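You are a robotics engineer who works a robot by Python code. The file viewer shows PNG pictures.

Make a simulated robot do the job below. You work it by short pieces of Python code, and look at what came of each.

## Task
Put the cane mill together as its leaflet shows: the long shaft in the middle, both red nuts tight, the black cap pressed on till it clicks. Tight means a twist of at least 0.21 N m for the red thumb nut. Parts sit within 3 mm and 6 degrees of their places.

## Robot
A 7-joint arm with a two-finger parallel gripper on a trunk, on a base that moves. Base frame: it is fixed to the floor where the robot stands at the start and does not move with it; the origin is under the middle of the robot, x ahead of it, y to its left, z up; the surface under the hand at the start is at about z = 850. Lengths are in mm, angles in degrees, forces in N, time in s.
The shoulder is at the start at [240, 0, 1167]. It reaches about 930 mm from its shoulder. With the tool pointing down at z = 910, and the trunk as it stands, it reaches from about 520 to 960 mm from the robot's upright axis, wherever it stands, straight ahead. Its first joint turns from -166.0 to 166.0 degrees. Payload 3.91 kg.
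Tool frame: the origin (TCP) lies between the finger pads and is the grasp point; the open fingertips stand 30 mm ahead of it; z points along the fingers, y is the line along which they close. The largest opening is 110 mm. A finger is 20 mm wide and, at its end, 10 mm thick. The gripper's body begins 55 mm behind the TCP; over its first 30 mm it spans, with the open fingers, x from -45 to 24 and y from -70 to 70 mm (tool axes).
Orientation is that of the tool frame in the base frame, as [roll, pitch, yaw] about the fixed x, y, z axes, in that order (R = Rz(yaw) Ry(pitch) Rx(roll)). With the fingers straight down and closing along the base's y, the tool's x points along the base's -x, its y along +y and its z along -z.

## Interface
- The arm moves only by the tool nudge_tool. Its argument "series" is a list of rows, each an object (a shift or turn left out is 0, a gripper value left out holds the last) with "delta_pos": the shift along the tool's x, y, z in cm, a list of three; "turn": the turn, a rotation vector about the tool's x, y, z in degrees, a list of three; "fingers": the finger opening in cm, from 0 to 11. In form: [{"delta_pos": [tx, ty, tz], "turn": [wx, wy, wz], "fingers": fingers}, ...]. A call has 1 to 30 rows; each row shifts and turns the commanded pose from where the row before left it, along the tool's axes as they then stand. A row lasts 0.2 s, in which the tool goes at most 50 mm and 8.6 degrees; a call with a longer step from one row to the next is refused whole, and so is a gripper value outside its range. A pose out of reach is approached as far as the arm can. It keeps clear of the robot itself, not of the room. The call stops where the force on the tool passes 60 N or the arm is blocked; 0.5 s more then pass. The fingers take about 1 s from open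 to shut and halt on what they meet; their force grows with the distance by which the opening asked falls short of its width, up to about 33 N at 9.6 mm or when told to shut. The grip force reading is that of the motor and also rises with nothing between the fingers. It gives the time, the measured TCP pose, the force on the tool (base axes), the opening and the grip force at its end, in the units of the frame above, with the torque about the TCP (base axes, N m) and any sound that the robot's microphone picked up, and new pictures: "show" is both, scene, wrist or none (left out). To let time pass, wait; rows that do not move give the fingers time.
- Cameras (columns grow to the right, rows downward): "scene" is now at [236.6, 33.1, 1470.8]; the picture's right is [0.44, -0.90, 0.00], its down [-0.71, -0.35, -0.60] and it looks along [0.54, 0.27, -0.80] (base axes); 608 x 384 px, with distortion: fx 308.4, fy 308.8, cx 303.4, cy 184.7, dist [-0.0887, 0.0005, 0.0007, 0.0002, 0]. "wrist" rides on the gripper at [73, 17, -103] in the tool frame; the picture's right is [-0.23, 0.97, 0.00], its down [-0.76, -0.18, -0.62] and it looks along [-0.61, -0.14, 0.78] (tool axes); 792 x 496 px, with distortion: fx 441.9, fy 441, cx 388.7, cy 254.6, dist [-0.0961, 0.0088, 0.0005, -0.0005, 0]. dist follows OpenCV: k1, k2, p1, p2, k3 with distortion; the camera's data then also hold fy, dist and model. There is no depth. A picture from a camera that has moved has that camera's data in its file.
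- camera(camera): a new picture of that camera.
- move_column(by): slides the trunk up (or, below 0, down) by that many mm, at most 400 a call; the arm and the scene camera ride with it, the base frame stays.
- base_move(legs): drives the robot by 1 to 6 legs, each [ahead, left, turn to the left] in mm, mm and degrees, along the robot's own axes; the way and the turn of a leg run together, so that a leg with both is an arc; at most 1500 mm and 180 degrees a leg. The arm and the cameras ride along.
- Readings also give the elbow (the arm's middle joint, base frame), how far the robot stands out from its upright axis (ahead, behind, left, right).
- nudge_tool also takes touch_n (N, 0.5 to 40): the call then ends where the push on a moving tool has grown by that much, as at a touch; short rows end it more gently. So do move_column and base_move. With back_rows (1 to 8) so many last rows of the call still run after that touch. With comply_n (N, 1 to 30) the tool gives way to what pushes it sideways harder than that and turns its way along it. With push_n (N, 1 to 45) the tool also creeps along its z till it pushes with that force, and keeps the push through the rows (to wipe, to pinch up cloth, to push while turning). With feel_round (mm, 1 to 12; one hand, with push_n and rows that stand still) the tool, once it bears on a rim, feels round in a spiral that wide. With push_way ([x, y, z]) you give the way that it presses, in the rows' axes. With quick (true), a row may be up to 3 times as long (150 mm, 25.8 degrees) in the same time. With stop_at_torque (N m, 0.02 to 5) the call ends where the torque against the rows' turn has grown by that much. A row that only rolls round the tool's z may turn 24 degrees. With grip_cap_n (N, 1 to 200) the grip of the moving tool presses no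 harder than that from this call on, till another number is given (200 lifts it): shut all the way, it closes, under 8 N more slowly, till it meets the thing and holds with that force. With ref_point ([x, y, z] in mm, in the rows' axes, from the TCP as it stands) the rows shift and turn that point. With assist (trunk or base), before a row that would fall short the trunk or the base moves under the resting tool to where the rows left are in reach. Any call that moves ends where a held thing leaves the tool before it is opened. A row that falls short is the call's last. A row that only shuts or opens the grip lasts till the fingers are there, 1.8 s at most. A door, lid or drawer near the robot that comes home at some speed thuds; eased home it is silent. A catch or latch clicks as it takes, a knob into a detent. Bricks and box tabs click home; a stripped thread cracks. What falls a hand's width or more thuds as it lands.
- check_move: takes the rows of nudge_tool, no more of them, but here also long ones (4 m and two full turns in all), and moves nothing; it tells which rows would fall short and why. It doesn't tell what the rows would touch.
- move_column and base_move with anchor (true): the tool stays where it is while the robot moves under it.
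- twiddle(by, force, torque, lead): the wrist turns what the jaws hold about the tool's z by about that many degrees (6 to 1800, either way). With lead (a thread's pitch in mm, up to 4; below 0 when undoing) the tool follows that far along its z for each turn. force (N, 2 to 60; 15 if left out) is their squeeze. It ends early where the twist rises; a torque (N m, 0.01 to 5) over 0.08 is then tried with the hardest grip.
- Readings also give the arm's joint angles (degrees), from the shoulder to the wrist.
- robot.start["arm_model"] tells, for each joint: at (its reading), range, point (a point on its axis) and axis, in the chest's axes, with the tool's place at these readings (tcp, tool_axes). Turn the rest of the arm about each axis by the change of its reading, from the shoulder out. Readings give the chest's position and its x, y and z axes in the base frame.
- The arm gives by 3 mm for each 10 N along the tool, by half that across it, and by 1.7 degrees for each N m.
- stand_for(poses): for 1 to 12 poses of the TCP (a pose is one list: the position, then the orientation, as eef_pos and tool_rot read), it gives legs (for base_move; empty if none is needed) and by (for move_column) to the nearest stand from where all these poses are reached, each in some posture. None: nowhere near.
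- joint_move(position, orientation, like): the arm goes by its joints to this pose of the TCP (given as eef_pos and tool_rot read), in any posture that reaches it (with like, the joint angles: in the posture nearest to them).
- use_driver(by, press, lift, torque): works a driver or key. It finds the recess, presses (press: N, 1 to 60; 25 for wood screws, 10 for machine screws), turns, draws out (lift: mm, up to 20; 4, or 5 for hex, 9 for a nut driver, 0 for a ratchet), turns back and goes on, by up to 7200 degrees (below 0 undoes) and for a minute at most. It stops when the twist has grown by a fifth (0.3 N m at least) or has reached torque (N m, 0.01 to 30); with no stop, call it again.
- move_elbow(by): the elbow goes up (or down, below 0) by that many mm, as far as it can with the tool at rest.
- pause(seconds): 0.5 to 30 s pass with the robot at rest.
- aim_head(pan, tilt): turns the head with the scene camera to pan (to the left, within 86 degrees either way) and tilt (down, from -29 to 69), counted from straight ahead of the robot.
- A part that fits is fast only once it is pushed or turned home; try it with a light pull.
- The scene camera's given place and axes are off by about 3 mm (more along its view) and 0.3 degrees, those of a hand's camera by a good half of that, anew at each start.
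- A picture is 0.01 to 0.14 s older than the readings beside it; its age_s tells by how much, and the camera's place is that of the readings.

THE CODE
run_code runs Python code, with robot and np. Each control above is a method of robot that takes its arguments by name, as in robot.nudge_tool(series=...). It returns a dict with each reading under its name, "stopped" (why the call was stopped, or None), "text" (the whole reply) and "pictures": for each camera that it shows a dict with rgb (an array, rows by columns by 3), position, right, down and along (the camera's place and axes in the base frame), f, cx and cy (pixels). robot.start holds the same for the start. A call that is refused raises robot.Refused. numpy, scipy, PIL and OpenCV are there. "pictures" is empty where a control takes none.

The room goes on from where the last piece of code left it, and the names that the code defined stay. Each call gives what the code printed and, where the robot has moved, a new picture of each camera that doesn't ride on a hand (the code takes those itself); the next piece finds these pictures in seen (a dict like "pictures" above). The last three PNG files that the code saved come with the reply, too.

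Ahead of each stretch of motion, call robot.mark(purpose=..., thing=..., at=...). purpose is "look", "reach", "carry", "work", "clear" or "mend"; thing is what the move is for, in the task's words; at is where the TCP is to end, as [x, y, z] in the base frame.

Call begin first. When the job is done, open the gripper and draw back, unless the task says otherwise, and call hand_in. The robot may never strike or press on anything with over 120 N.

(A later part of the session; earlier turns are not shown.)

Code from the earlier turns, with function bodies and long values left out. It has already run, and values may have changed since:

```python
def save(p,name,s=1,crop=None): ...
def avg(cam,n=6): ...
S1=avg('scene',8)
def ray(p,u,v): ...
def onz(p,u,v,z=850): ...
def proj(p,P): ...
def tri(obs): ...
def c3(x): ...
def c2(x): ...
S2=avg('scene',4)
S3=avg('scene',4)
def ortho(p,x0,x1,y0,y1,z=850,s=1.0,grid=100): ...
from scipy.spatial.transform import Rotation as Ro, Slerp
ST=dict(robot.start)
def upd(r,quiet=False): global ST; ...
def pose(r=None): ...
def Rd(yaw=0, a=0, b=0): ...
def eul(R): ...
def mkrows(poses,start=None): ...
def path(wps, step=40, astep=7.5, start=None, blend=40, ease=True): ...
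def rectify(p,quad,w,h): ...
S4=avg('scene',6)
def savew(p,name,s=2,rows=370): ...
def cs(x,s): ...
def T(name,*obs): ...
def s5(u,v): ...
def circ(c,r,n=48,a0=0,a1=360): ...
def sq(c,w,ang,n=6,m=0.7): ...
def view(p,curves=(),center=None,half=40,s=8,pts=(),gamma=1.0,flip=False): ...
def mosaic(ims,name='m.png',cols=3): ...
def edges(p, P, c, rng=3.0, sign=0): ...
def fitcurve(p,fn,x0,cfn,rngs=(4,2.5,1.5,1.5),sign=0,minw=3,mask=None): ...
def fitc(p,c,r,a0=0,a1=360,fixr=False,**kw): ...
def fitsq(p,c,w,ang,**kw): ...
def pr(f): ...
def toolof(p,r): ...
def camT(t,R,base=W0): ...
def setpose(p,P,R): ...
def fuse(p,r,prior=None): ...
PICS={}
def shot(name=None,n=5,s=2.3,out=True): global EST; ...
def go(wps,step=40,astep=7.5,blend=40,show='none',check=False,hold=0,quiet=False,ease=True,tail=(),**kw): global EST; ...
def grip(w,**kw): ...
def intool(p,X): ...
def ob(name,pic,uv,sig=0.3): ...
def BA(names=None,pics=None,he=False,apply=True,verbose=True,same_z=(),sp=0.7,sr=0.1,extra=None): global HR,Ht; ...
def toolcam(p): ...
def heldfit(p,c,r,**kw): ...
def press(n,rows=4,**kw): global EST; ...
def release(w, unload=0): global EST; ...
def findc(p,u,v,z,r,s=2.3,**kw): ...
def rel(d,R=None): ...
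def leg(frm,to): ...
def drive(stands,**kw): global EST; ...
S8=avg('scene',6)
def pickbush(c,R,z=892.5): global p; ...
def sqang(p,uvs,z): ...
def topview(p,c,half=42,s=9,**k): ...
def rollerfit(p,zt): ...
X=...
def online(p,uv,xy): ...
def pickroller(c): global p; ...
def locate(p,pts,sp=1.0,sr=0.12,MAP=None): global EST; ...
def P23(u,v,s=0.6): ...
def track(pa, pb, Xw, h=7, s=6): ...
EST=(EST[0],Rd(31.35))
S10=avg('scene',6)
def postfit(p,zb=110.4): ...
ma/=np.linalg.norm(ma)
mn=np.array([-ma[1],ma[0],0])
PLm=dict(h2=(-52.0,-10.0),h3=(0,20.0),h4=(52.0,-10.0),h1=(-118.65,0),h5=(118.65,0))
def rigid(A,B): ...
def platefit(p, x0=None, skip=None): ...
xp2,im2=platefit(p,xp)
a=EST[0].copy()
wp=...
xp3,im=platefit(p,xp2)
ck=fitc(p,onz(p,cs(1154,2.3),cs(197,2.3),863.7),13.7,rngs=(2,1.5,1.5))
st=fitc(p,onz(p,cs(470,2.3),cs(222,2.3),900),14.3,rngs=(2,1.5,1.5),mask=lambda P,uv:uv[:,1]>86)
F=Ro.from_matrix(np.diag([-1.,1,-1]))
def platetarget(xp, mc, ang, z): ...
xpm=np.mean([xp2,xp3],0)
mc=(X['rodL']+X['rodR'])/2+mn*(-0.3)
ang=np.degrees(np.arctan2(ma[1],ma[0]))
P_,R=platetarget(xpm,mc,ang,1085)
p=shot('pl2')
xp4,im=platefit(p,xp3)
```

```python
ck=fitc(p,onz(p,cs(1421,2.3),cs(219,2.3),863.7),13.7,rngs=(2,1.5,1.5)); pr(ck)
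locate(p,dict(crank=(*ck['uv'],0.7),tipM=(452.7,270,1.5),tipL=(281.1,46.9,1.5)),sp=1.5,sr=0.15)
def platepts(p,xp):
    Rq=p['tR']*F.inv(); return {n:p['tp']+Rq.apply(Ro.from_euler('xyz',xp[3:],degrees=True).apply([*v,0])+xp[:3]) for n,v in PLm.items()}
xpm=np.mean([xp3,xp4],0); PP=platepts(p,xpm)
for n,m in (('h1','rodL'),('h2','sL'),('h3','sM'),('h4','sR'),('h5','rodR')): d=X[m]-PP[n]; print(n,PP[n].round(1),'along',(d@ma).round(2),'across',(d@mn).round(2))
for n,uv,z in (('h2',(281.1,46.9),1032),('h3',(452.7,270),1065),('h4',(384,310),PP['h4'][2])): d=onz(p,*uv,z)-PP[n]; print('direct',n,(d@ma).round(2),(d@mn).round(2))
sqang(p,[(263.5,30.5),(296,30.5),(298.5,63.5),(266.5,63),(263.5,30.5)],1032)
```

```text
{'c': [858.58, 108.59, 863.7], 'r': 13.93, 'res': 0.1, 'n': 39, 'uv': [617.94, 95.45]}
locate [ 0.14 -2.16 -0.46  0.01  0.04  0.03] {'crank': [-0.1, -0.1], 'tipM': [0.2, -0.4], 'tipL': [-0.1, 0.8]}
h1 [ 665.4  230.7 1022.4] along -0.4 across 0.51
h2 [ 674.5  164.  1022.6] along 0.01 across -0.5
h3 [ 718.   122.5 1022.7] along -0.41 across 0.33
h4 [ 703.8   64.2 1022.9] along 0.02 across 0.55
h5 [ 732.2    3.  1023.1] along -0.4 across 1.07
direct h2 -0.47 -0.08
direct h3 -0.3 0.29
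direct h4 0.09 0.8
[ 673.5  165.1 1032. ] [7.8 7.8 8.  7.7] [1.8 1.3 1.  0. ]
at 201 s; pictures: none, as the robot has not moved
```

```python
a=EST[0]+(-0.35*ma+0.6*mn); R2=Ro.from_euler('z',0.25,degrees=True)*EST[1]
r=go([([a[0],a[1],EST[0][2]-0.8],R2),([a[0],a[1],1016],R2)],step=2.2,touch_n=9,ease=False,blend=0)
p=shot('pl3'); xp5,im=platefit(p,xp4)
```

```text
t 203.9 pos [704.0, 119.5, 1031.2] rot [179.2, 0.9, 106.9] F [1.0, -0.8, -4.6] T [-0.04, -0.06, -0.12] op 57.6 gf 33.0 
   J [97.8, 100.7, -89.8, 97.4, 99.9, -88.1, 87.2] elb [341.2, 69.3, 1235.4] base [37.4, 354.8, 14.7] chestz 1169.3 | stopped: stopped in row 11: the force on the tool changed by as much as was asked; the commanded pose now lies on the row's line, as far along as the tool got | joints allow a turn about the tool's z of: [80.0, -260.0] stopped in row 11: the force on the tool changed by as much as was asked; the commanded pose now lies on the row's line, as far along as the tool got
shot pl3 tool [ 703.85  120.12 1031.42] [179.29, 0.81, 106.88]
plate in hand [  0.83  -4.79 -23.06  -0.69   2.65  -0.07] res 0.25 170
at 204 s; pictures: scene, w.png
```

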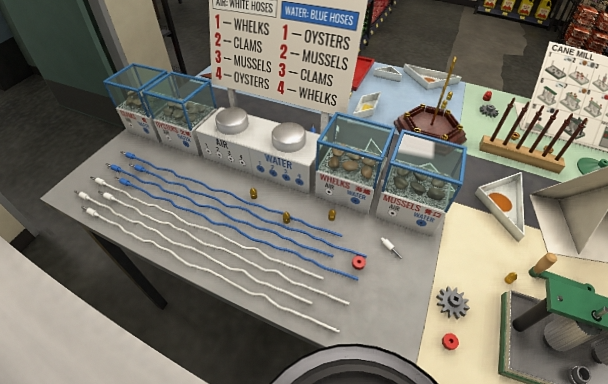

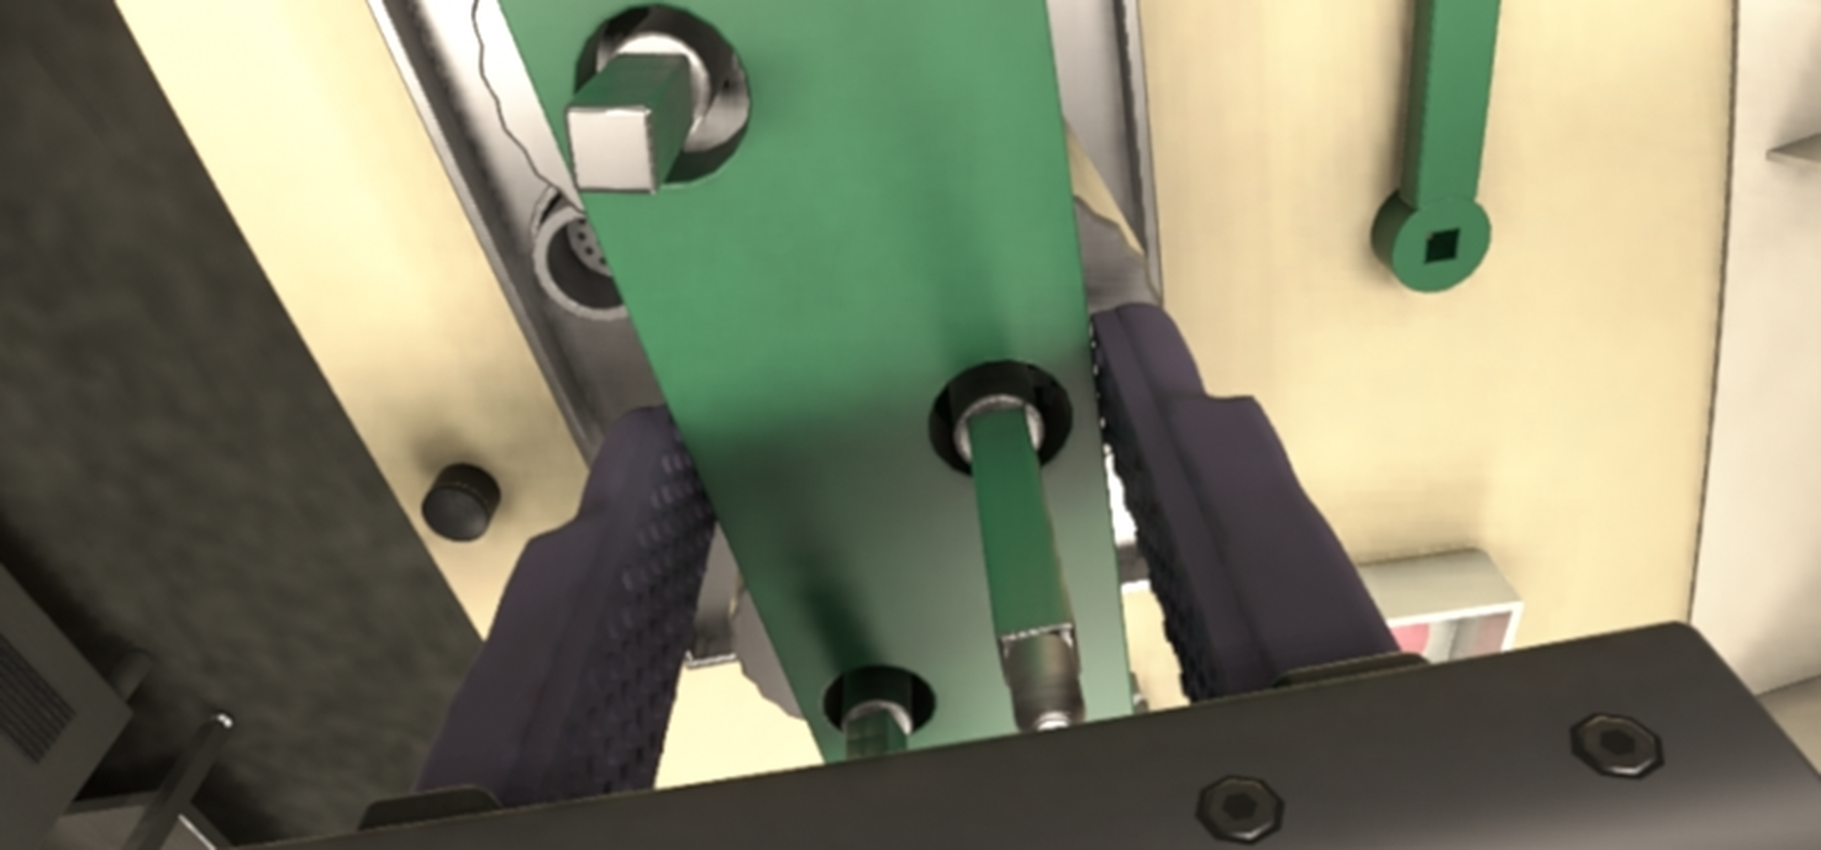

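```python
S11=avg('scene',6); mosaic([view(S11,center=(565,290),half=(43,50),s=9),view(p,center=(290,55),half=45,s=8)])
ck=fitc(p,onz(p,cs(1442,2.3),cs(245,2.3),863.7),13.7,rngs=(2,1.5,1.5)); pr(ck)
locate(p,dict(crank=(*ck['uv'],0.7),tipL=P23(611,148,1.5)),sp=1.5,sr=0.15)
PP=platepts(p,xp5)
for n,m in (('h1','rodL'),('h2','sL'),('h3','sM'),('h4','sR'),('h5','rodR')): d=X[m]-PP[n]; print(n,PP[n].round(1),'along',(d@ma).round(2),'across',(d@mn).round(2))
```

```text
{'c': [860.27, 106.35, 863.7], 'r': 14.05, 'res': 0.13, 'n': 40, 'uv': [626.56, 106.58]}
locate [-0.23 -1.04 -1.63  0.09  0.13  0.08] {'crank': [-0.3, -0.5], 'tipL': [0.4, 0.8]}
h1 [ 665.1  230.2 1010.8] along -0.89 across 0.95
h2 [ 674.9  163.5 1008.5] along -0.54 across -0.72
h3 [ 718.7  122.5 1006.7] along -0.63 across -0.41
h4 [ 705.2   64.1 1004.9] along -0.47 across -0.71
h5 [ 734.1    3.3 1002.6] along -0.74 across -0.86
at 204 s; pictures: m.png
```

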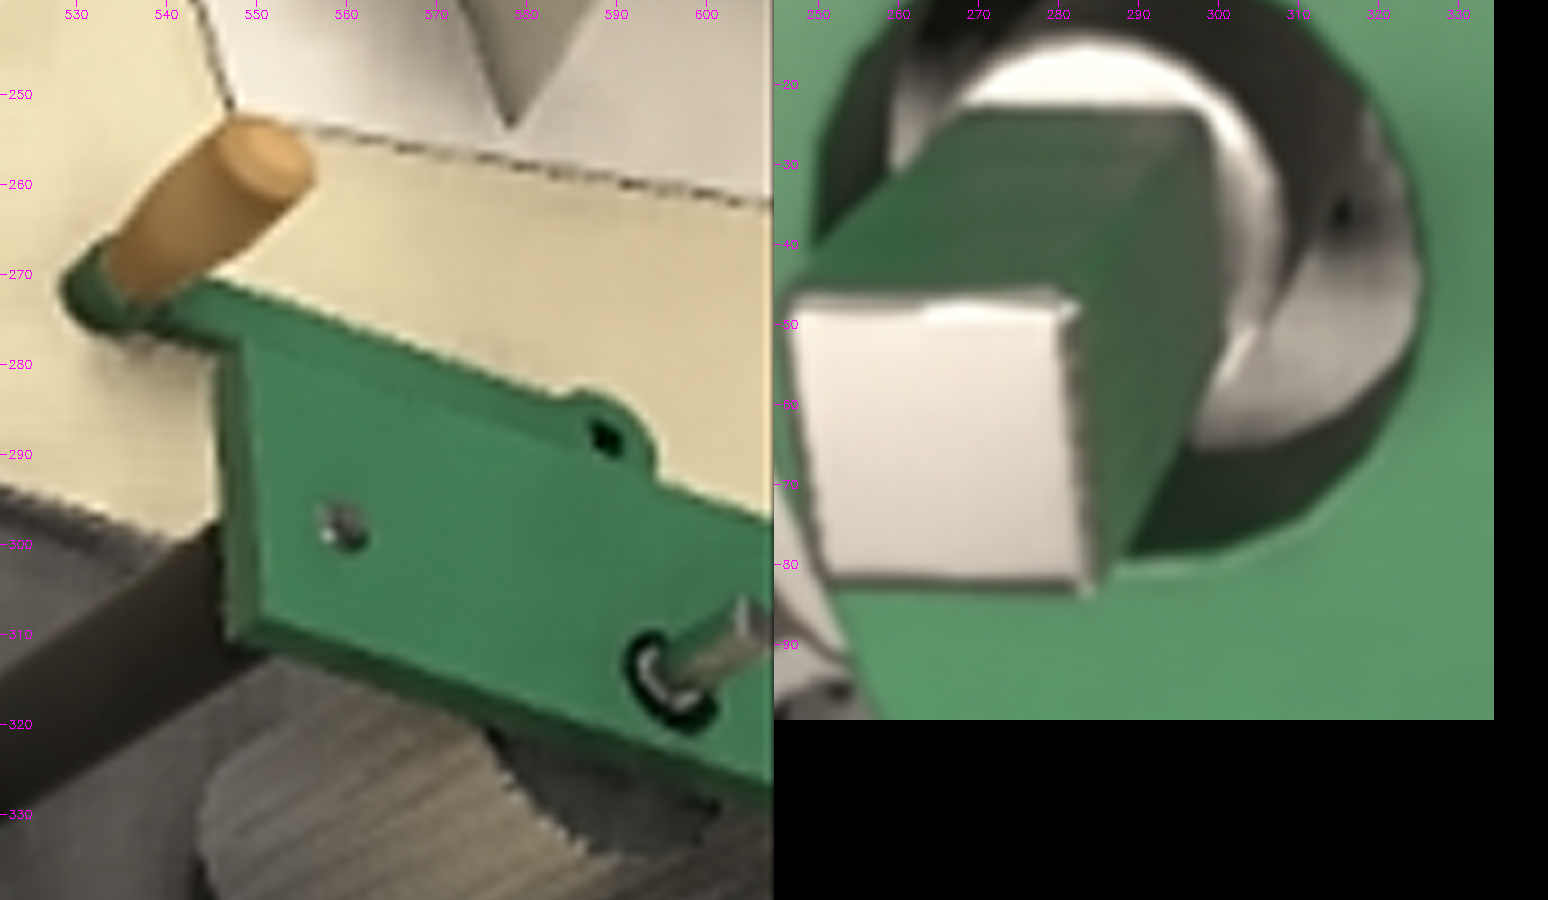

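```python
xq=xp5.copy(); xq[3]=-0.6
cenP=(PP['h1']+PP['h5'])/2-0.6*ma; angP=np.degrees(np.arctan2(*(PP['h5']-PP['h1'])[1::-1]))-0.25
P_,R2=platetarget(xq,cenP,angP,cenP[2]-1); print(P_,eul(R2),angP)
r=go([(P_,R2),([P_[0],P_[1],1014],R2)],step=2.2,astep=1.0,touch_n=14,ease=False,blend=0)
p=shot('pl4'); xp6,im=platefit(p,xp5)
ck=fitc(p,X['crank'],13.7,rngs=(5,3,1.5,1.5)); pr(ck)
PP=platepts(p,xp6); print({n:PP[n].round(1).tolist() for n in PP})
```

```text
[ 703.24234695  120.40394717 1028.72904146] [179.4, 2.65, 106.71] -73.3313108395106
t 205.8 pos [702.0, 121.1, 1031.1] rot [179.6, 2.8, 106.7] F [0.2, -0.2, -5.0] T [0.03, 0.03, -0.03] op 57.6 gf 32.6 
   J [97.9, 101.0, -89.9, 98.7, 98.3, -87.9, 88.6] elb [342.1, 69.2, 1238.3] base [37.3, 354.8, 14.7] chestz 1169.3 | stopped: stopped in row 7: the force on the tool changed by as much as was asked; the commanded pose now lies on the row's line, as far along as the tool got | joints allow a turn about the tool's z of: [80.0, -260.0] stopped in row 7: the force on the tool changed by as much as was asked; the commanded pose now lies on the row's line, as far along as the tool got
shot pl4 tool [ 702.48  121.22 1031.07] [179.58, 2.71, 106.66]
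plate in hand [  0.95  -4.8  -23.35  -0.56   4.59  -0.04] res 0.25 174
{'c': [858.76, 106.25, 863.65], 'r': 13.98, 'res': 0.11, 'n': 41, 'uv': [627.53, 98.4]}
{'h2': [674.2, 164.9, 1009.5], 'h3': [717.8, 123.7, 1007.7], 'h4': [704.0, 65.3, 1006.1], 'h1': [664.7, 231.5, 1011.6], 'h5': [732.6, 4.3, 1003.9]}
at 206 s; pictures: scene, w.png
```

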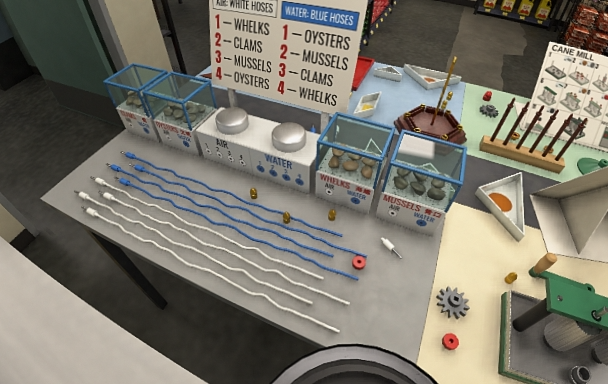

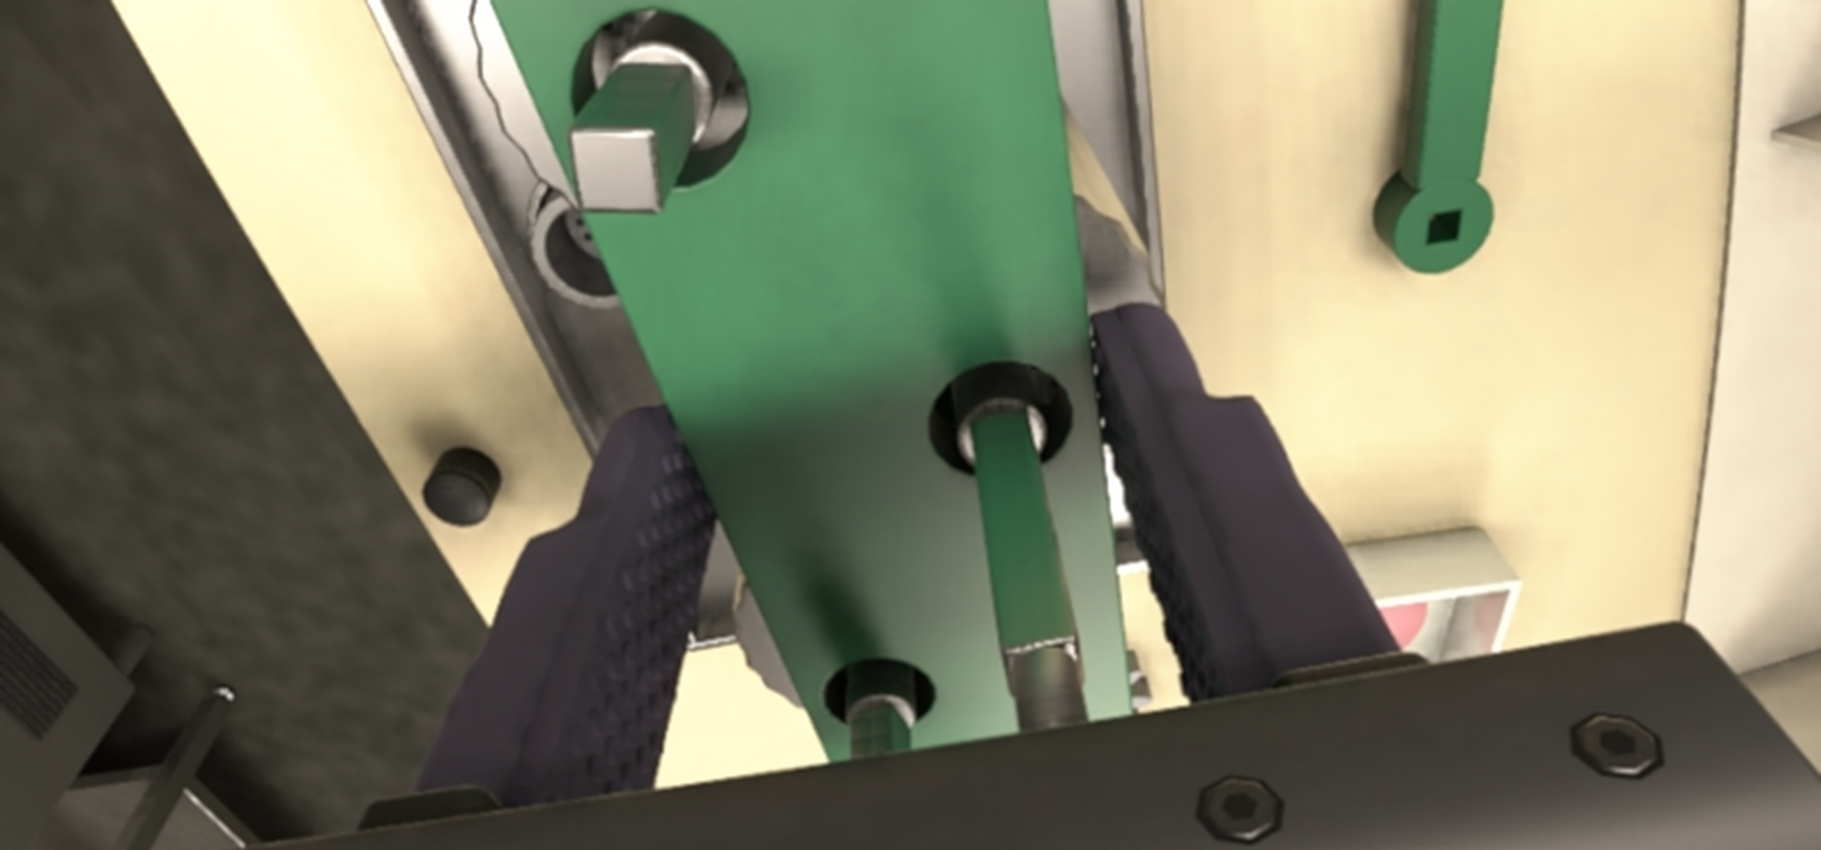

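```python
S12=avg('scene',12)
locate(p,dict(crank=(*ck['uv'],0.7),tipL=P23(617,170,1.5)),sp=1.5,sr=0.15)
PP=platepts(p,xp6)
for n,m in (('h1','rodL'),('h2','sL'),('h3','sM'),('h4','sR'),('h5','rodR')): d=X[m]-PP[n]; print(n,PP[n].round(1),'along',(d@ma).round(2),'across',(d@mn).round(2))
pu=PICS['plup']; q=toolcam(pu); Wp=lambda x,P:Ro.from_euler('xyz',x[3:],degrees=True).apply(P)+x[:3]
mosaic([view(S11,center=(560,298),half=10,s=30),view(S12,center=(560,298),half=10,s=30),view(q,[Wp(xp2,circ([52,-10,-t],9.93)) for t in (0,8,10)],half=37,s=8)])
c0=proj(S12,PP['h1']); print(c0,proj(S12,PP['h1']+ma)-c0,proj(S12,PP['h1']+mn)-c0,proj(S12,PP['h1']+[0,0,1])-c0)
```

```text
locate [ 0.38 -0.61 -0.68  0.1   0.07  0.08] {'crank': [-0.1, -0.5], 'tipL': [0.3, 0.7]}
h1 [ 664.9  230.9 1011.2] along -0.09 across 0.97
h2 [ 674.5  164.2 1008.9] along 0.29 across -0.49
h3 [ 718.1  123.1 1007. ] along 0.1 across -0.01
h4 [ 704.4   64.7 1005.3] along 0.36 across -0.14
h5 [ 733.1    3.8 1003. ] along 0.06 across -0.07
[561.89643143 297.25520731] [0.57391346 0.18546005] [-0.04902621 -0.53908612] [ 0.36250939 -0.24950831]
at 206 s; pictures: m.png
```

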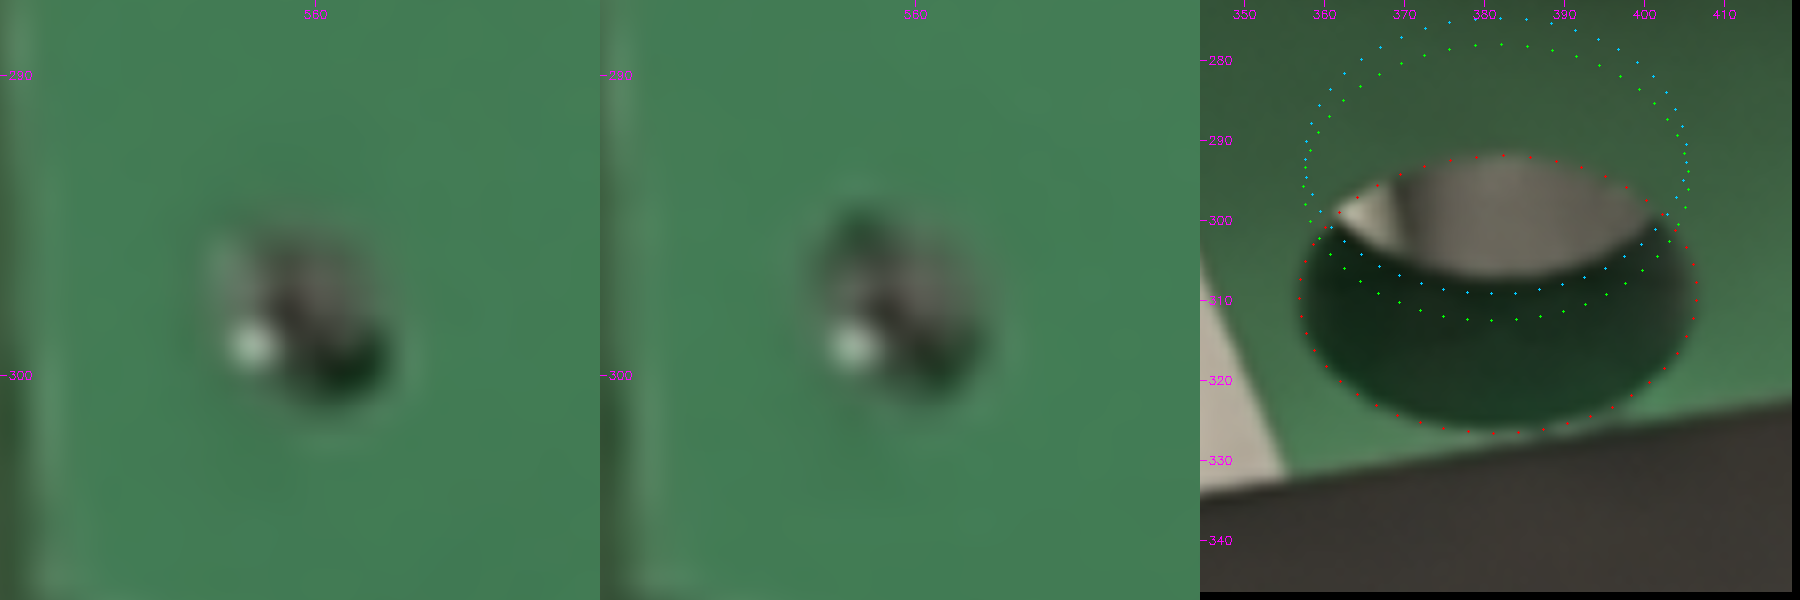

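```python
robot.mark(purpose='work',thing='green top plate',at=[703,121,1026])
Z={'delta_pos':[0,0,0]}
rows=[Z,{'delta_pos':[-0.02,0.035,0],'turn':[0,0,0.15]},{'delta_pos':[-0.02,0.035,0],'turn':[0,0,0.15]},Z,Z,Z]
r=upd(robot.nudge_tool(series=rows,push_n=9,show='none')); EST=pose(r)
p=shot('pl5'); xp7,im=platefit(p,xp6); PP=platepts(p,xp7); print({n:PP[n].round(1).tolist() for n in PP})
```

```text
t 207.2 pos [702.1, 120.7, 1031.0] rot [179.5, 2.7, 106.7] F [-0.5, -0.8, 3.6] T [0.04, 0.05, 0.21] op 57.6 gf 33.4 
   J [97.9, 100.8, -89.8, 98.5, 98.1, -88.0, 88.5] elb [341.3, 65.5, 1236.2] base [37.3, 354.8, 14.7] chestz 1170.0 | stopped: None | mean force: [-0.74, -0.44, 5.14] joints allow a turn about the tool's z of: [80.0, -260.0]
shot pl5 tool [ 702.59  120.85 1030.96] [179.48, 2.63, 106.67]
plate in hand [  0.97  -4.8  -23.37  -0.59   4.72  -0.03] res 0.24 178
{'h2': [674.3, 164.5, 1009.5], 'h3': [717.9, 123.3, 1007.6], 'h4': [704.1, 64.9, 1005.7], 'h1': [664.7, 231.1, 1011.9], 'h5': [732.8, 4.0, 1003.3]}
at 207 s; pictures: scene, w.png
```

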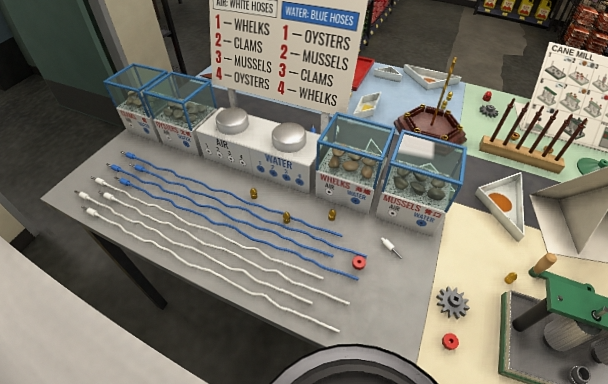

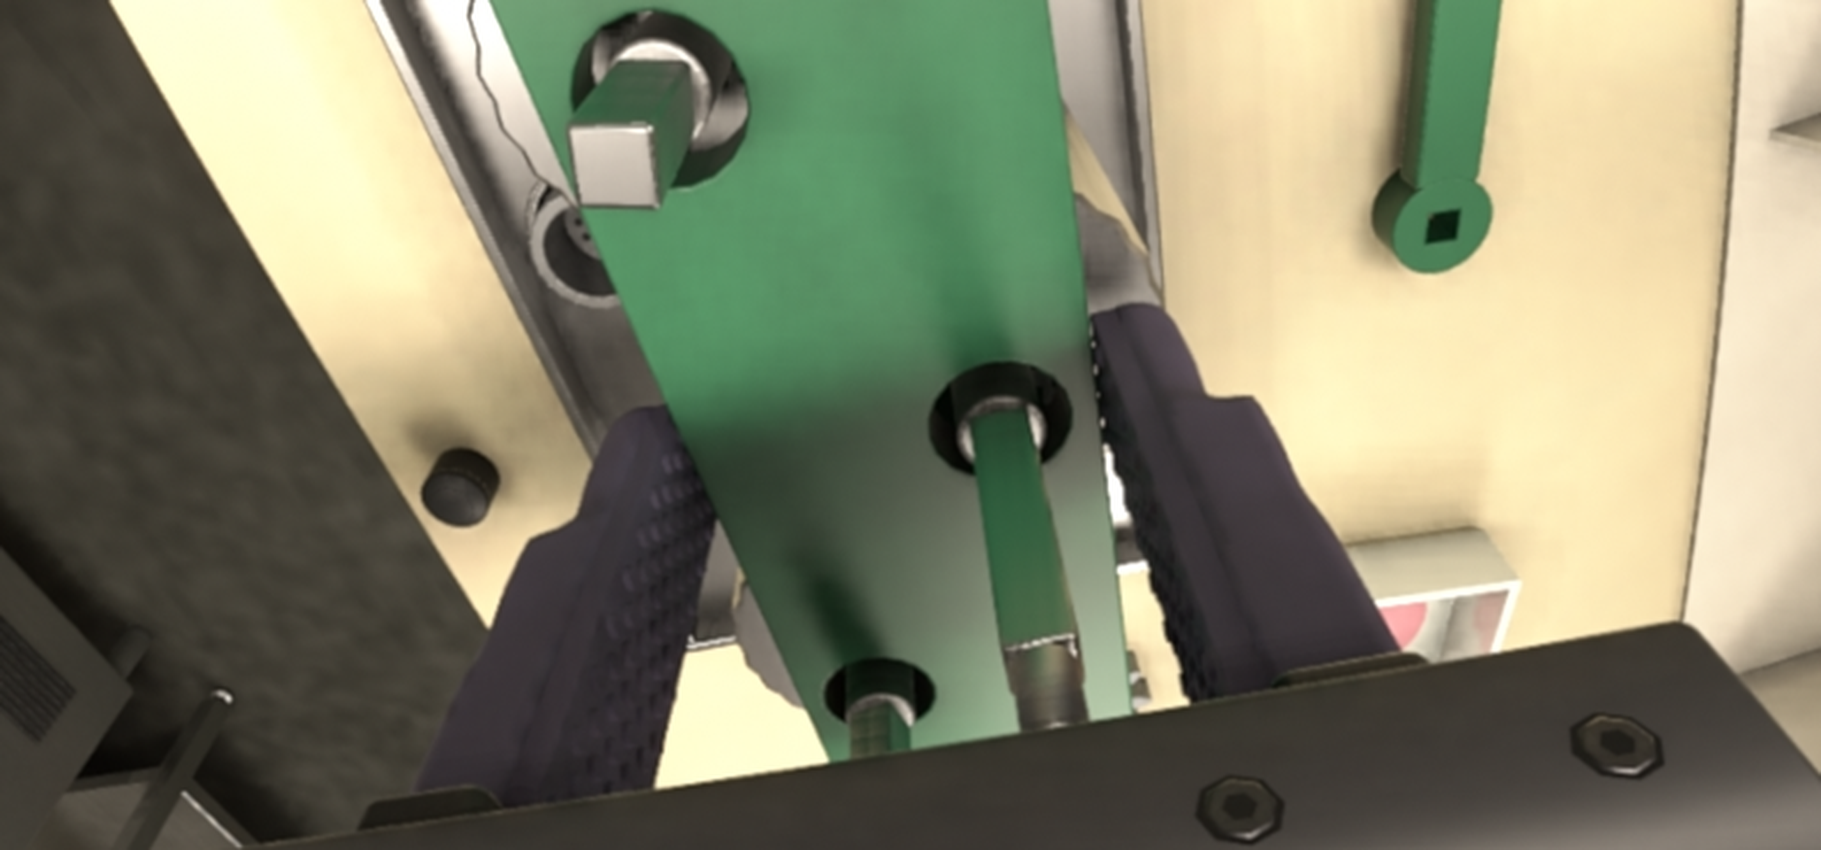

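```python
r=upd(robot.nudge_tool(series=[Z,Z,Z],push_n=12,feel_round=3,show='none')); EST=pose(r)
p=shot('pl6'); xp8,im=platefit(p,xp7); PP=platepts(p,xp8); print({n:PP[n].round(1).tolist() for n in PP})
```

```text
t 224.4 pos [703.6, 121.1, 1025.4] rot [-179.5, 2.9, 106.1] F [2.7, -1.8, 1.4] T [-0.16, -0.19, 0.07] op 57.8 gf 33.2 
   J [97.2, 96.8, -87.2, 98.2, 94.3, -92.3, 89.7] elb [345.7, 64.3, 1214.1] base [37.5, 354.9, 14.7] chestz 1170.0 | stopped: None | mean force: [-0.35, 0.0, 3.03] joints allow a turn about the tool's z of: [80.0, -260.0] the tool went since the first touch: [-0.5, 0.3, -0.8]
shot pl6 tool [ 703.49  121.83 1025.4 ] [-179.46, 2.8, 106.12]
plate in hand [  1.29  -4.75 -22.43  -0.19   3.15   0.49] res 0.23 166
{'h2': [675.0, 165.1, 1003.6], 'h3': [718.5, 123.9, 1002.8], 'h4': [704.6, 65.5, 1002.9], 'h1': [665.5, 231.9, 1003.8], 'h5': [733.3, 4.4, 1002.4]}
at 224 s; pictures: scene, w.png
```

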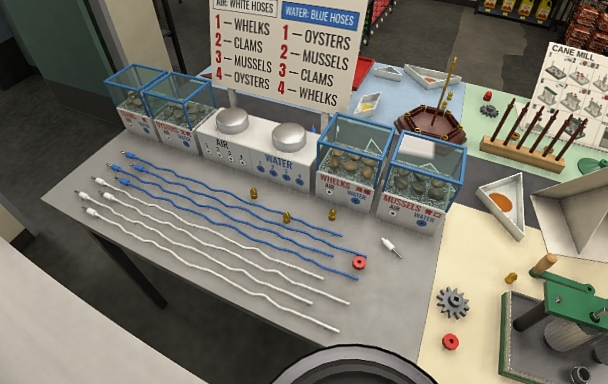

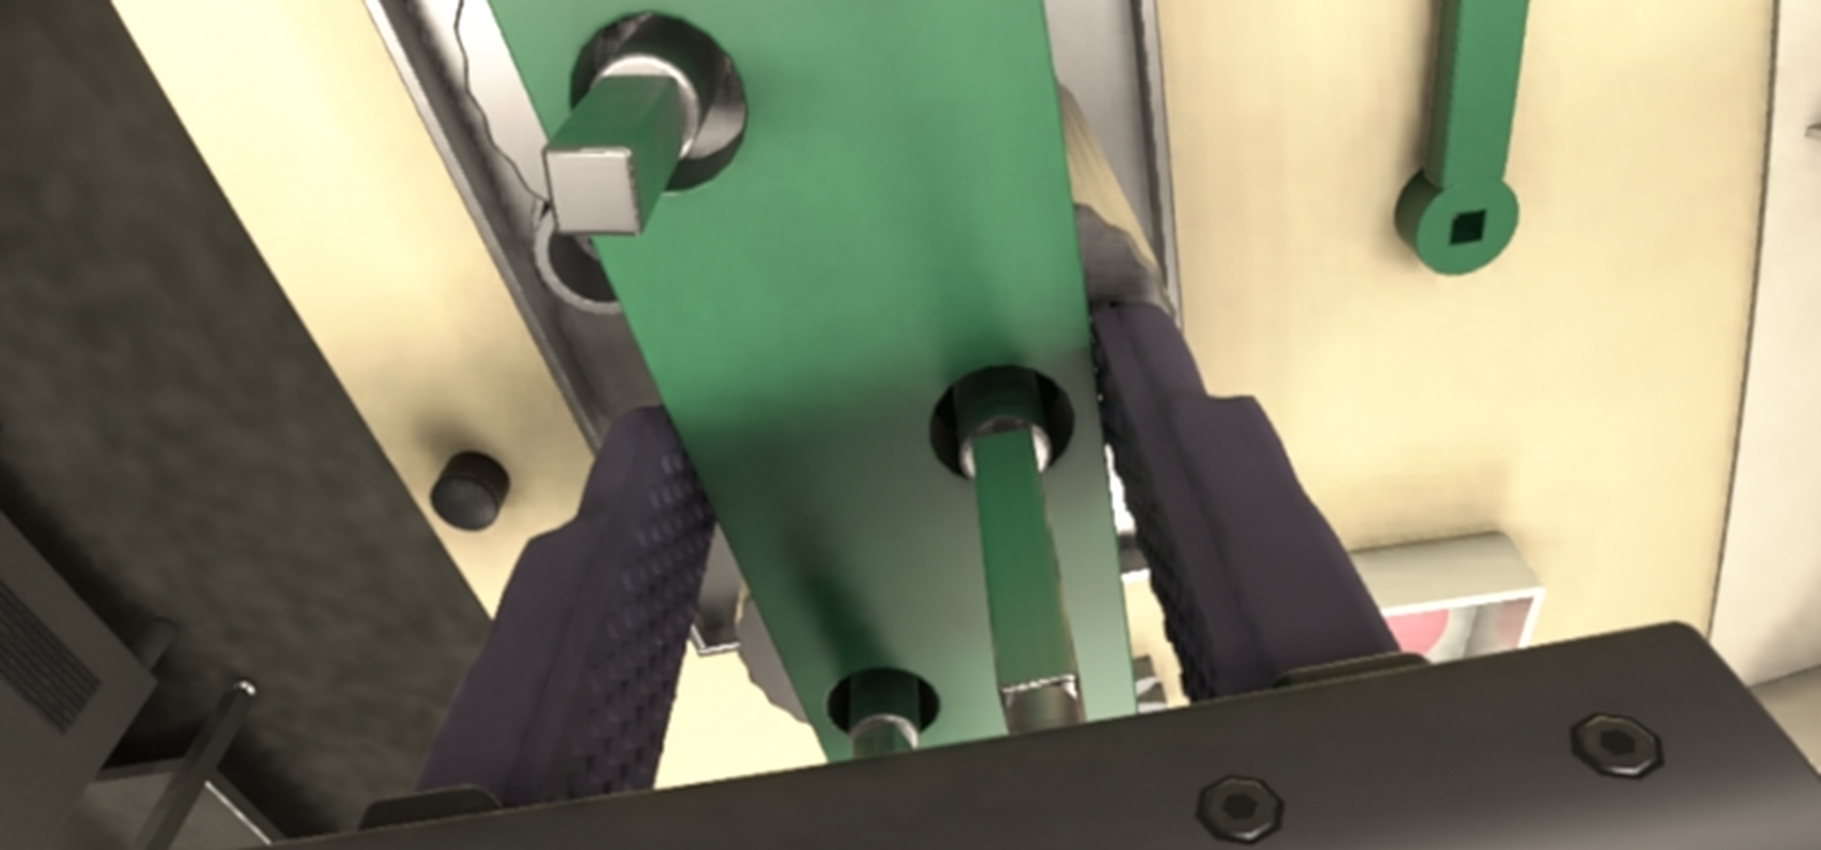

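```python
robot.mark(purpose='clear',thing='green top plate',at=[690,140,1130])
r=release(74,1.0)
R=Rd(-73.5)
r=go([([703.5,121.5,1120],R)],step=35)
p=shot('pldone')
robot.mark(purpose='look',thing='way round the table',at=[703,121,1120])
robot.aim_head(pan=62,tilt=22); S13=avg('scene',4); save(S13,'s.png',3)
```

```text
t 225.2 pos [701.2, 121.1, 1023.9] rot [-179.3, 2.3, 106.1] F [-0.2, 0.5, -0.4] T [-0.02, 0.02, 0.02] op 73.7 gf 0.1 
   J [97.3, 96.6, -87.3, 98.1, 94.6, -92.4, 89.5] elb [344.3, 61.0, 1210.8] base [37.3, 354.8, 14.7] chestz 1170.0 | stopped: None | joints allow a turn about the tool's z of: [80.0, -260.0]
t 226.5 pos [704.7, 120.6, 1120.2] rot [-180.0, 0.3, 106.4] F [-0.3, -0.2, 0.4] T [0.03, 0.0, 0.01] op 73.7 gf 0.0 
   J [96.0, 103.0, -79.6, 92.3, 103.3, -99.7, 86.7] elb [352.1, 75.4, 1256.1] base [37.3, 354.8, 14.7] chestz 1170.0 | stopped: None | joints allow a turn about the tool's z of: [80.0, -260.0]
shot pldone tool [ 704.58  121.34 1120.18] [-180.0, 0.26, 106.44]
at 228 s; pictures: scene, w.png, s.png
```

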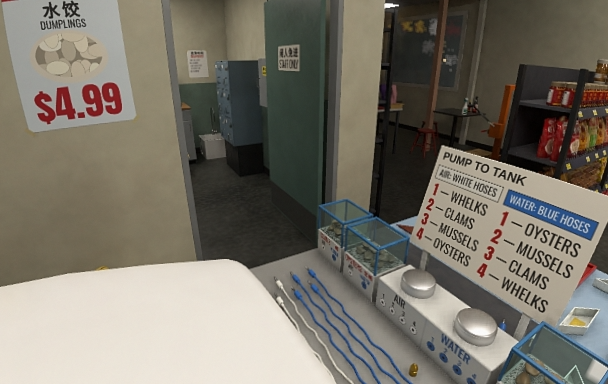

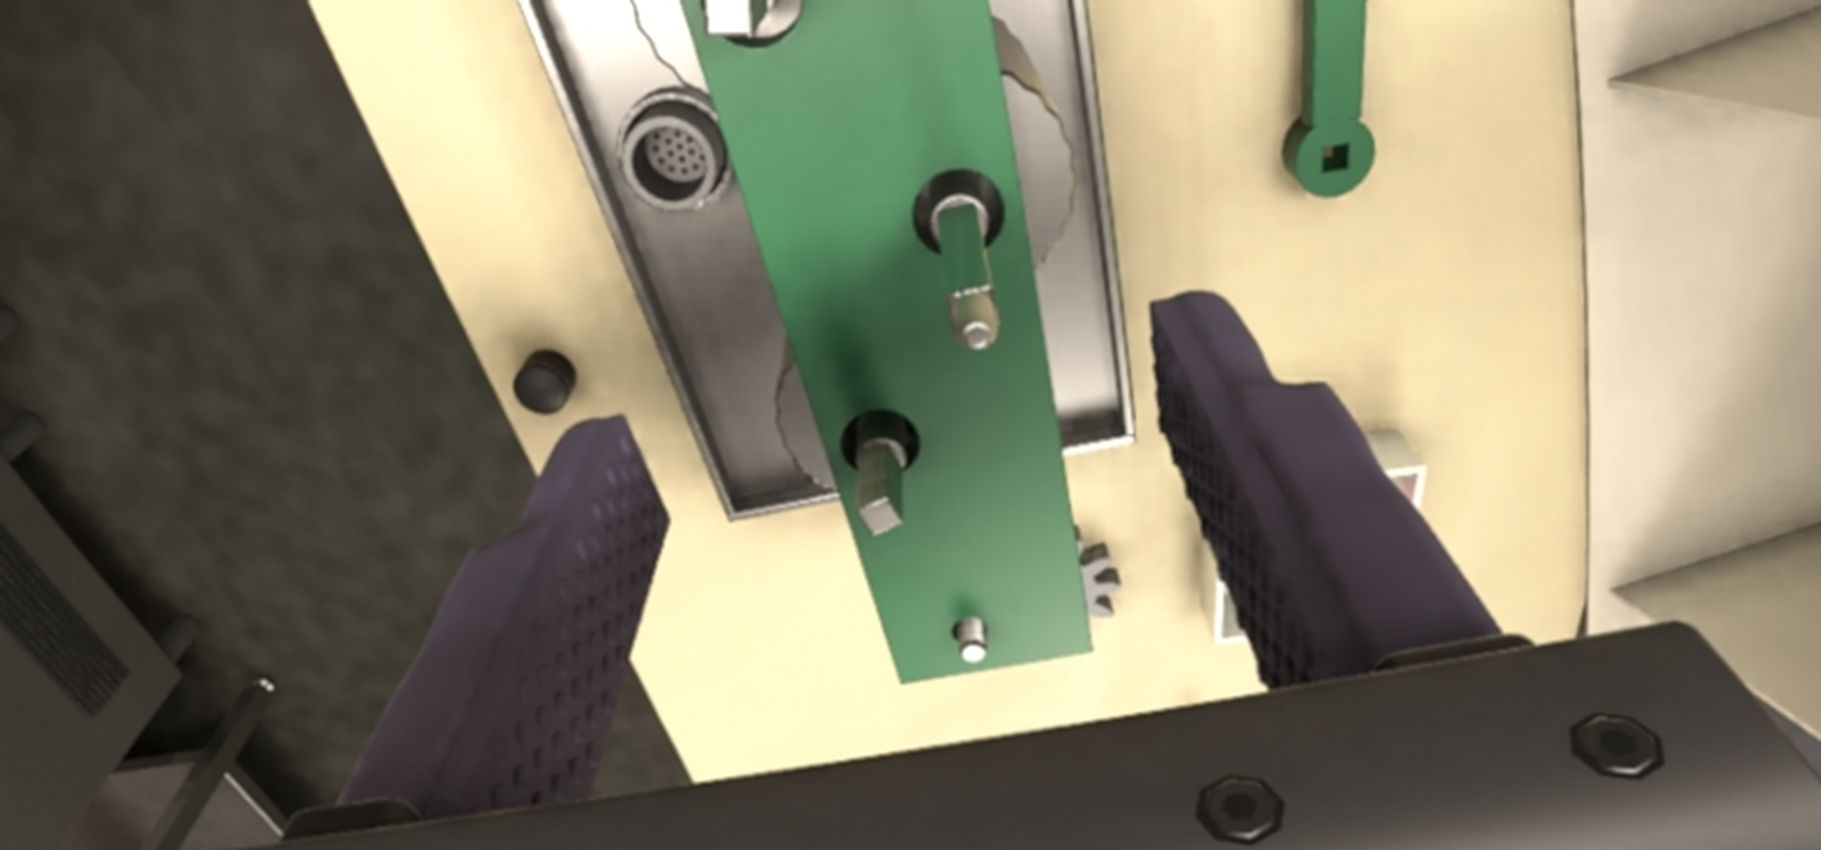

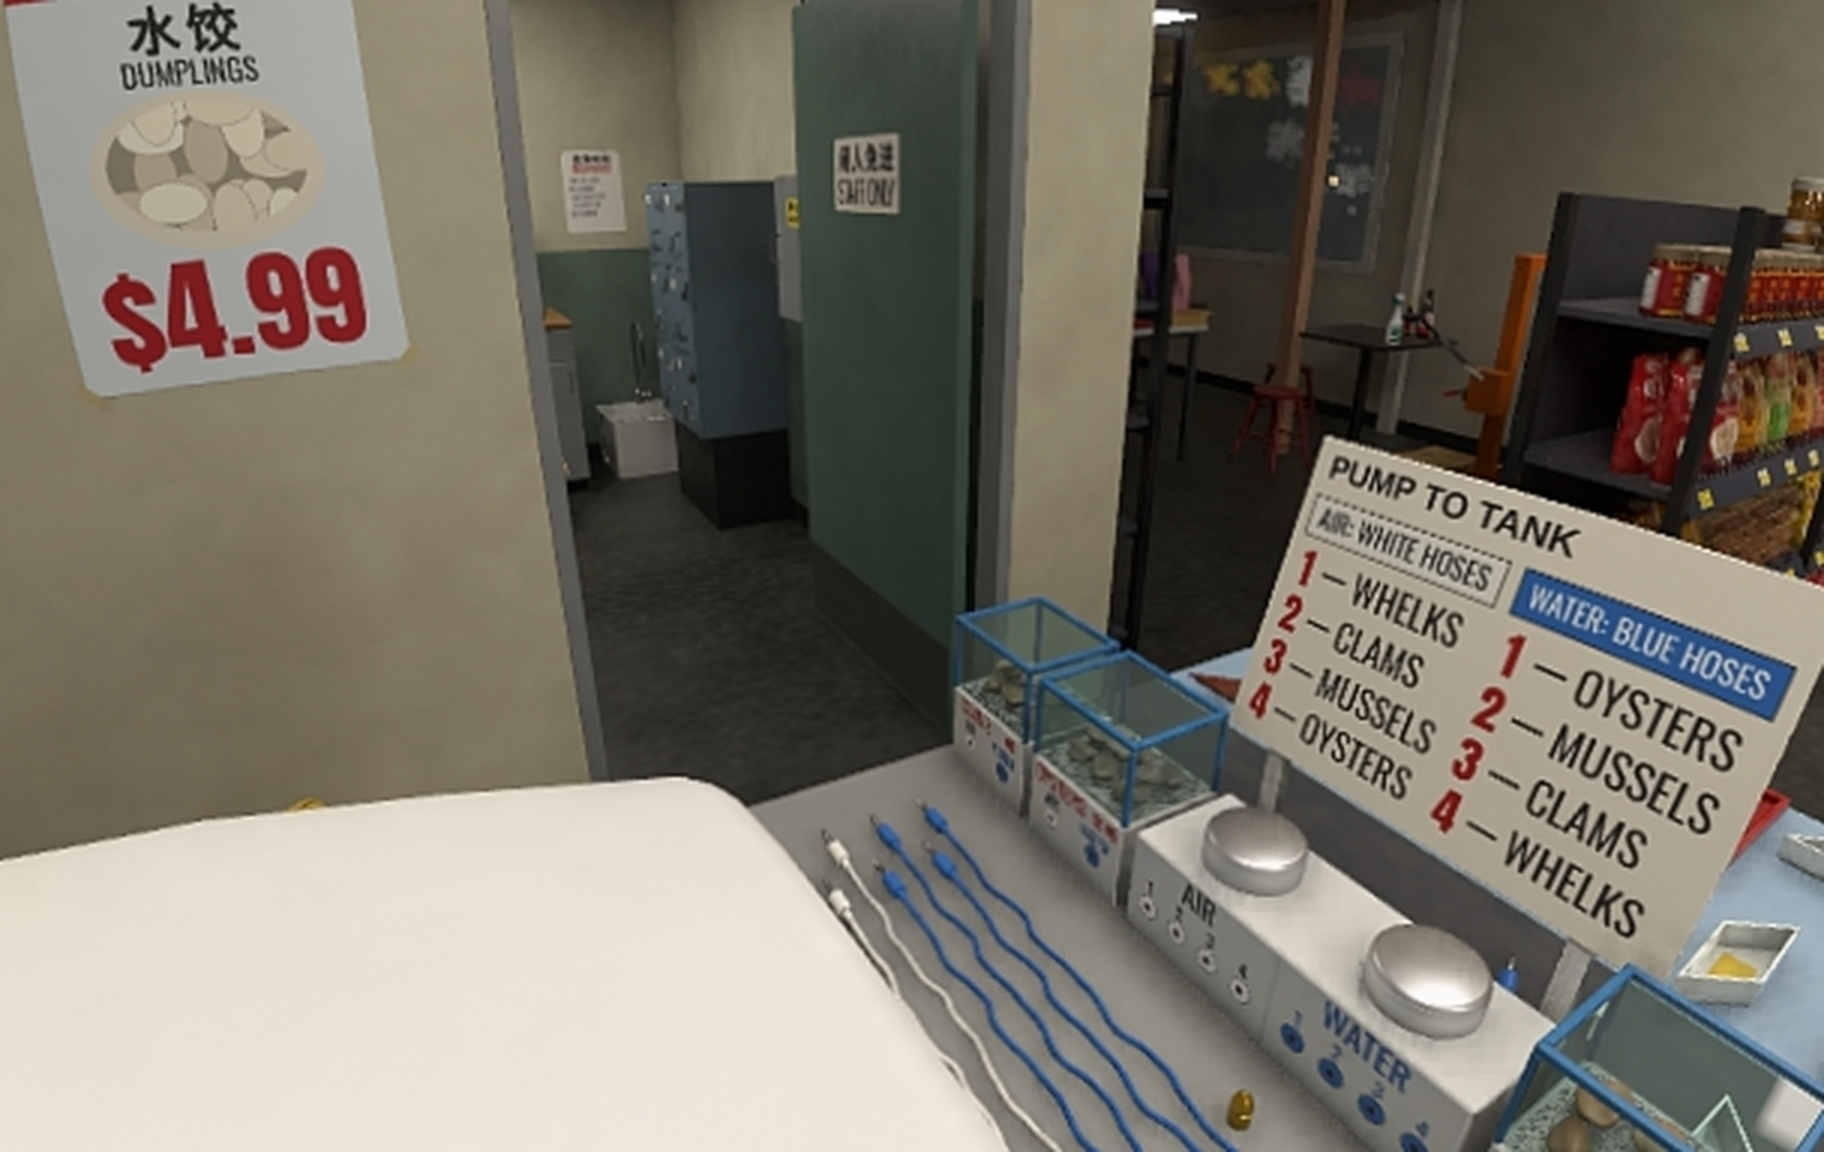

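```python
def FL(n,p,u,v,z=0): print(n,onz(p,c3(u),c3(v),z).round())
T('staffsign',(S13,899,214,3),(S2,456,32,3))
FL('door bottom L',S13,815,600); FL('door bottom L',S10,175,318); FL('door bottom R',S10,372,388); FL('frame L bottom',S10,92,676); FL('wall base',S10,40,722)
FL('locker corner',S13,723,527); FL('locker',S4,210,360)
FL('table near-left',S10,123,596,850); FL('table left edge',S10,372,392,850); FL('table left edge far',S13,1175,672,850); FL('table far-left?',S10,630,198,850)
T('shelf top front-left',(S13,1745,207,3),(S1,178,92,3)); T('shelf top back-left',(S13,1560,194,3),(S1,22,113,3))
FL('shelf base',S1,460,490); FL('shelf base far',S1,548,350); FL('far shelf',S1,730,352); FL('rack',S1,1035,480); FL('side table leg',S1,1258,545); FL('cab',S1,1290,540); FL('cab2',S1,1800,495)
FL('table far right',S1,1092,483,850);FL('table far right',S1,1215,478,850); FL('table far',S1,590,518,850)
T('freezer far-left',(S3,897,270,3),(S8,1118,20,3)); T('freezer near-left',(S3,1130,410,3),(S8,1322,305,3)); FL('freezer far right',S3,1252,167,900); FL('freezer near right',S3,1478,256,900); FL('fruit leg',S3,1560,483)
for z in (800,1000,1200,1400): print(z,onz(S13,c3(1131),c3(400),z).round())
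o,d=ray(S13,c3(1131),c3(400)); o2,d2=ray(S4,c3(584),c3(200)); print(o,d,o2,d2)
A=np.array([d[:2],-d2[:2]]).T; t=np.linalg.solve(A,(o2-o)[:2]); print('wall end',o+t[0]*d)
```

```text
staffsign [ 765.  2889.2 1450.7] [[0.1, -0.3], [-0.1, 0.3]]
door bottom L [ 619. 3762.    0.]
door bottom L [ 595. 3686.    0.]
door bottom R [ 828. 2804.    0.]
frame L bottom [ -63. 2401.    0.]
wall base [-190. 2372.    0.]
locker corner [ 308. 4678.    0.]
locker [ 328. 4645.    0.]
table near-left [ 178. 1356.  850.]
table left edge [ 497. 1444.  850.]
table left edge far [ 876. 1555.  850.]
table far-left? [ 975. 1575.  850.]
shelf top front-left [2275.9 1856.3 1544.3] [[0.1, -0.4], [0.1, 0.3]]
shelf top back-left [2185.1 2245.9 1543.8] [[0.1, -0.5], [0.1, 0.5]]
shelf base [3500. 2159.    0.]
shelf base far [5587. 2729.    0.]
far shelf [5590. 1571.    0.]
rack [3793. -192.    0.]
side table leg [3279. -978.    0.]
cab [ 3331. -1108.     0.]
cab2 [ 4021. -3660.     0.]
table far right [1797. -181.  850.]
table far right [1843. -408.  850.]
table far [1580.  660.  850.]
freezer far-left [1566.5 -483.5  846.2] [[-0.2, -0.3], [0.2, 0.5]]
freezer near-left [1057.  -605.   866.9] [[-0.9, -0.5], [0.9, 1.0]]
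freezer far right [ 1665. -1226.   900.]
freezer near right [ 1222. -1345.   900.]
fruit leg [ 1467. -2391.     0.]
800 [1737. 3455.  800.]
1000 [1315. 2630. 1000.]
1200 [ 893. 1805. 1200.]
1400 [ 471.  980. 1400.]
[ 219.8  488.  1519.2] [ 0.44509765  0.87028223 -0.21094292] [ 228.5   65.2 1494.3] [ 0.3744483   0.89651924 -0.23673133]
wall end [1230.39466383 2463.97669451 1040.25388419]
at 228 s; pictures: none, as the robot has not moved
```

```python
TH=15.7; RA=Ro.from_euler('z',TH,degrees=True)
def ab(a,b,z=0): return RA.apply([a,b,z])
def toab(P): return RA.inv().apply(P)
def relb(x,y,z):
    b=ST['robot x, y, heading']; return np.array([b[0],b[1],0])+Ro.from_euler('z',b[2],degrees=True).apply([x,y,z])
pd=PICS['pldone']
for n,(u,v) in dict(corner=(178,675),foot=(180,640),foot2=(20,435),vent=(95,715),rodtip=(265,685),rodbase=(165,830)).items(): print(n,toab(onz(pd,cs(u,2.3),cs(v,2.3),0)).round(),toab(onz(pd,cs(u,2.3),cs(v,2.3),200)).round())
robot.mark(purpose='reach',thing='bushes and gear on the far side',at=relb(560,-30,1220).round().tolist())
wp=[(relb(560,-30,1220),Rd(14.7-80),50)]
go(wp,check=True)
r=go(wp,step=40); print(r['stands out'])
p=shot('travel')
```

```text
corner [-750. -889.    0.] [-508. -743.  200.]
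foot [-691. -817.    0.] [-458. -684.  200.]
foot2 [-682. -404.    0.] [-452. -338.  200.]
vent [-989. -944.    0.] [-708. -790.  200.]
rodtip [-602. -944.    0.] [-384. -789.  200.]
rodbase [-1084. -1270.     0.] [ -787. -1063.   200.]
every row is in reach
t 230.5 pos [586.1, 467.5, 1221.5] rot [-179.7, 0.0, 114.8] F [-0.7, 0.0, 1.2] T [-0.02, 0.0, 0.03] op 49.9 gf 0.0 
   J [76.4, 114.8, -58.4, 121.3, 128.3, -101.1, 135.5] elb [442.1, 148.4, 1337.6] base [37.3, 354.8, 14.7] chestz 1170.0 | stopped: None | joints allow a turn about the tool's z of: [0.0, -310.0]
[623.0, 340.0, 340.0, 377.0]
shot travel tool [ 586.21  468.1  1221.71] [-179.72, -0.04, 114.83]
at 230 s; pictures: scene, w.png
```

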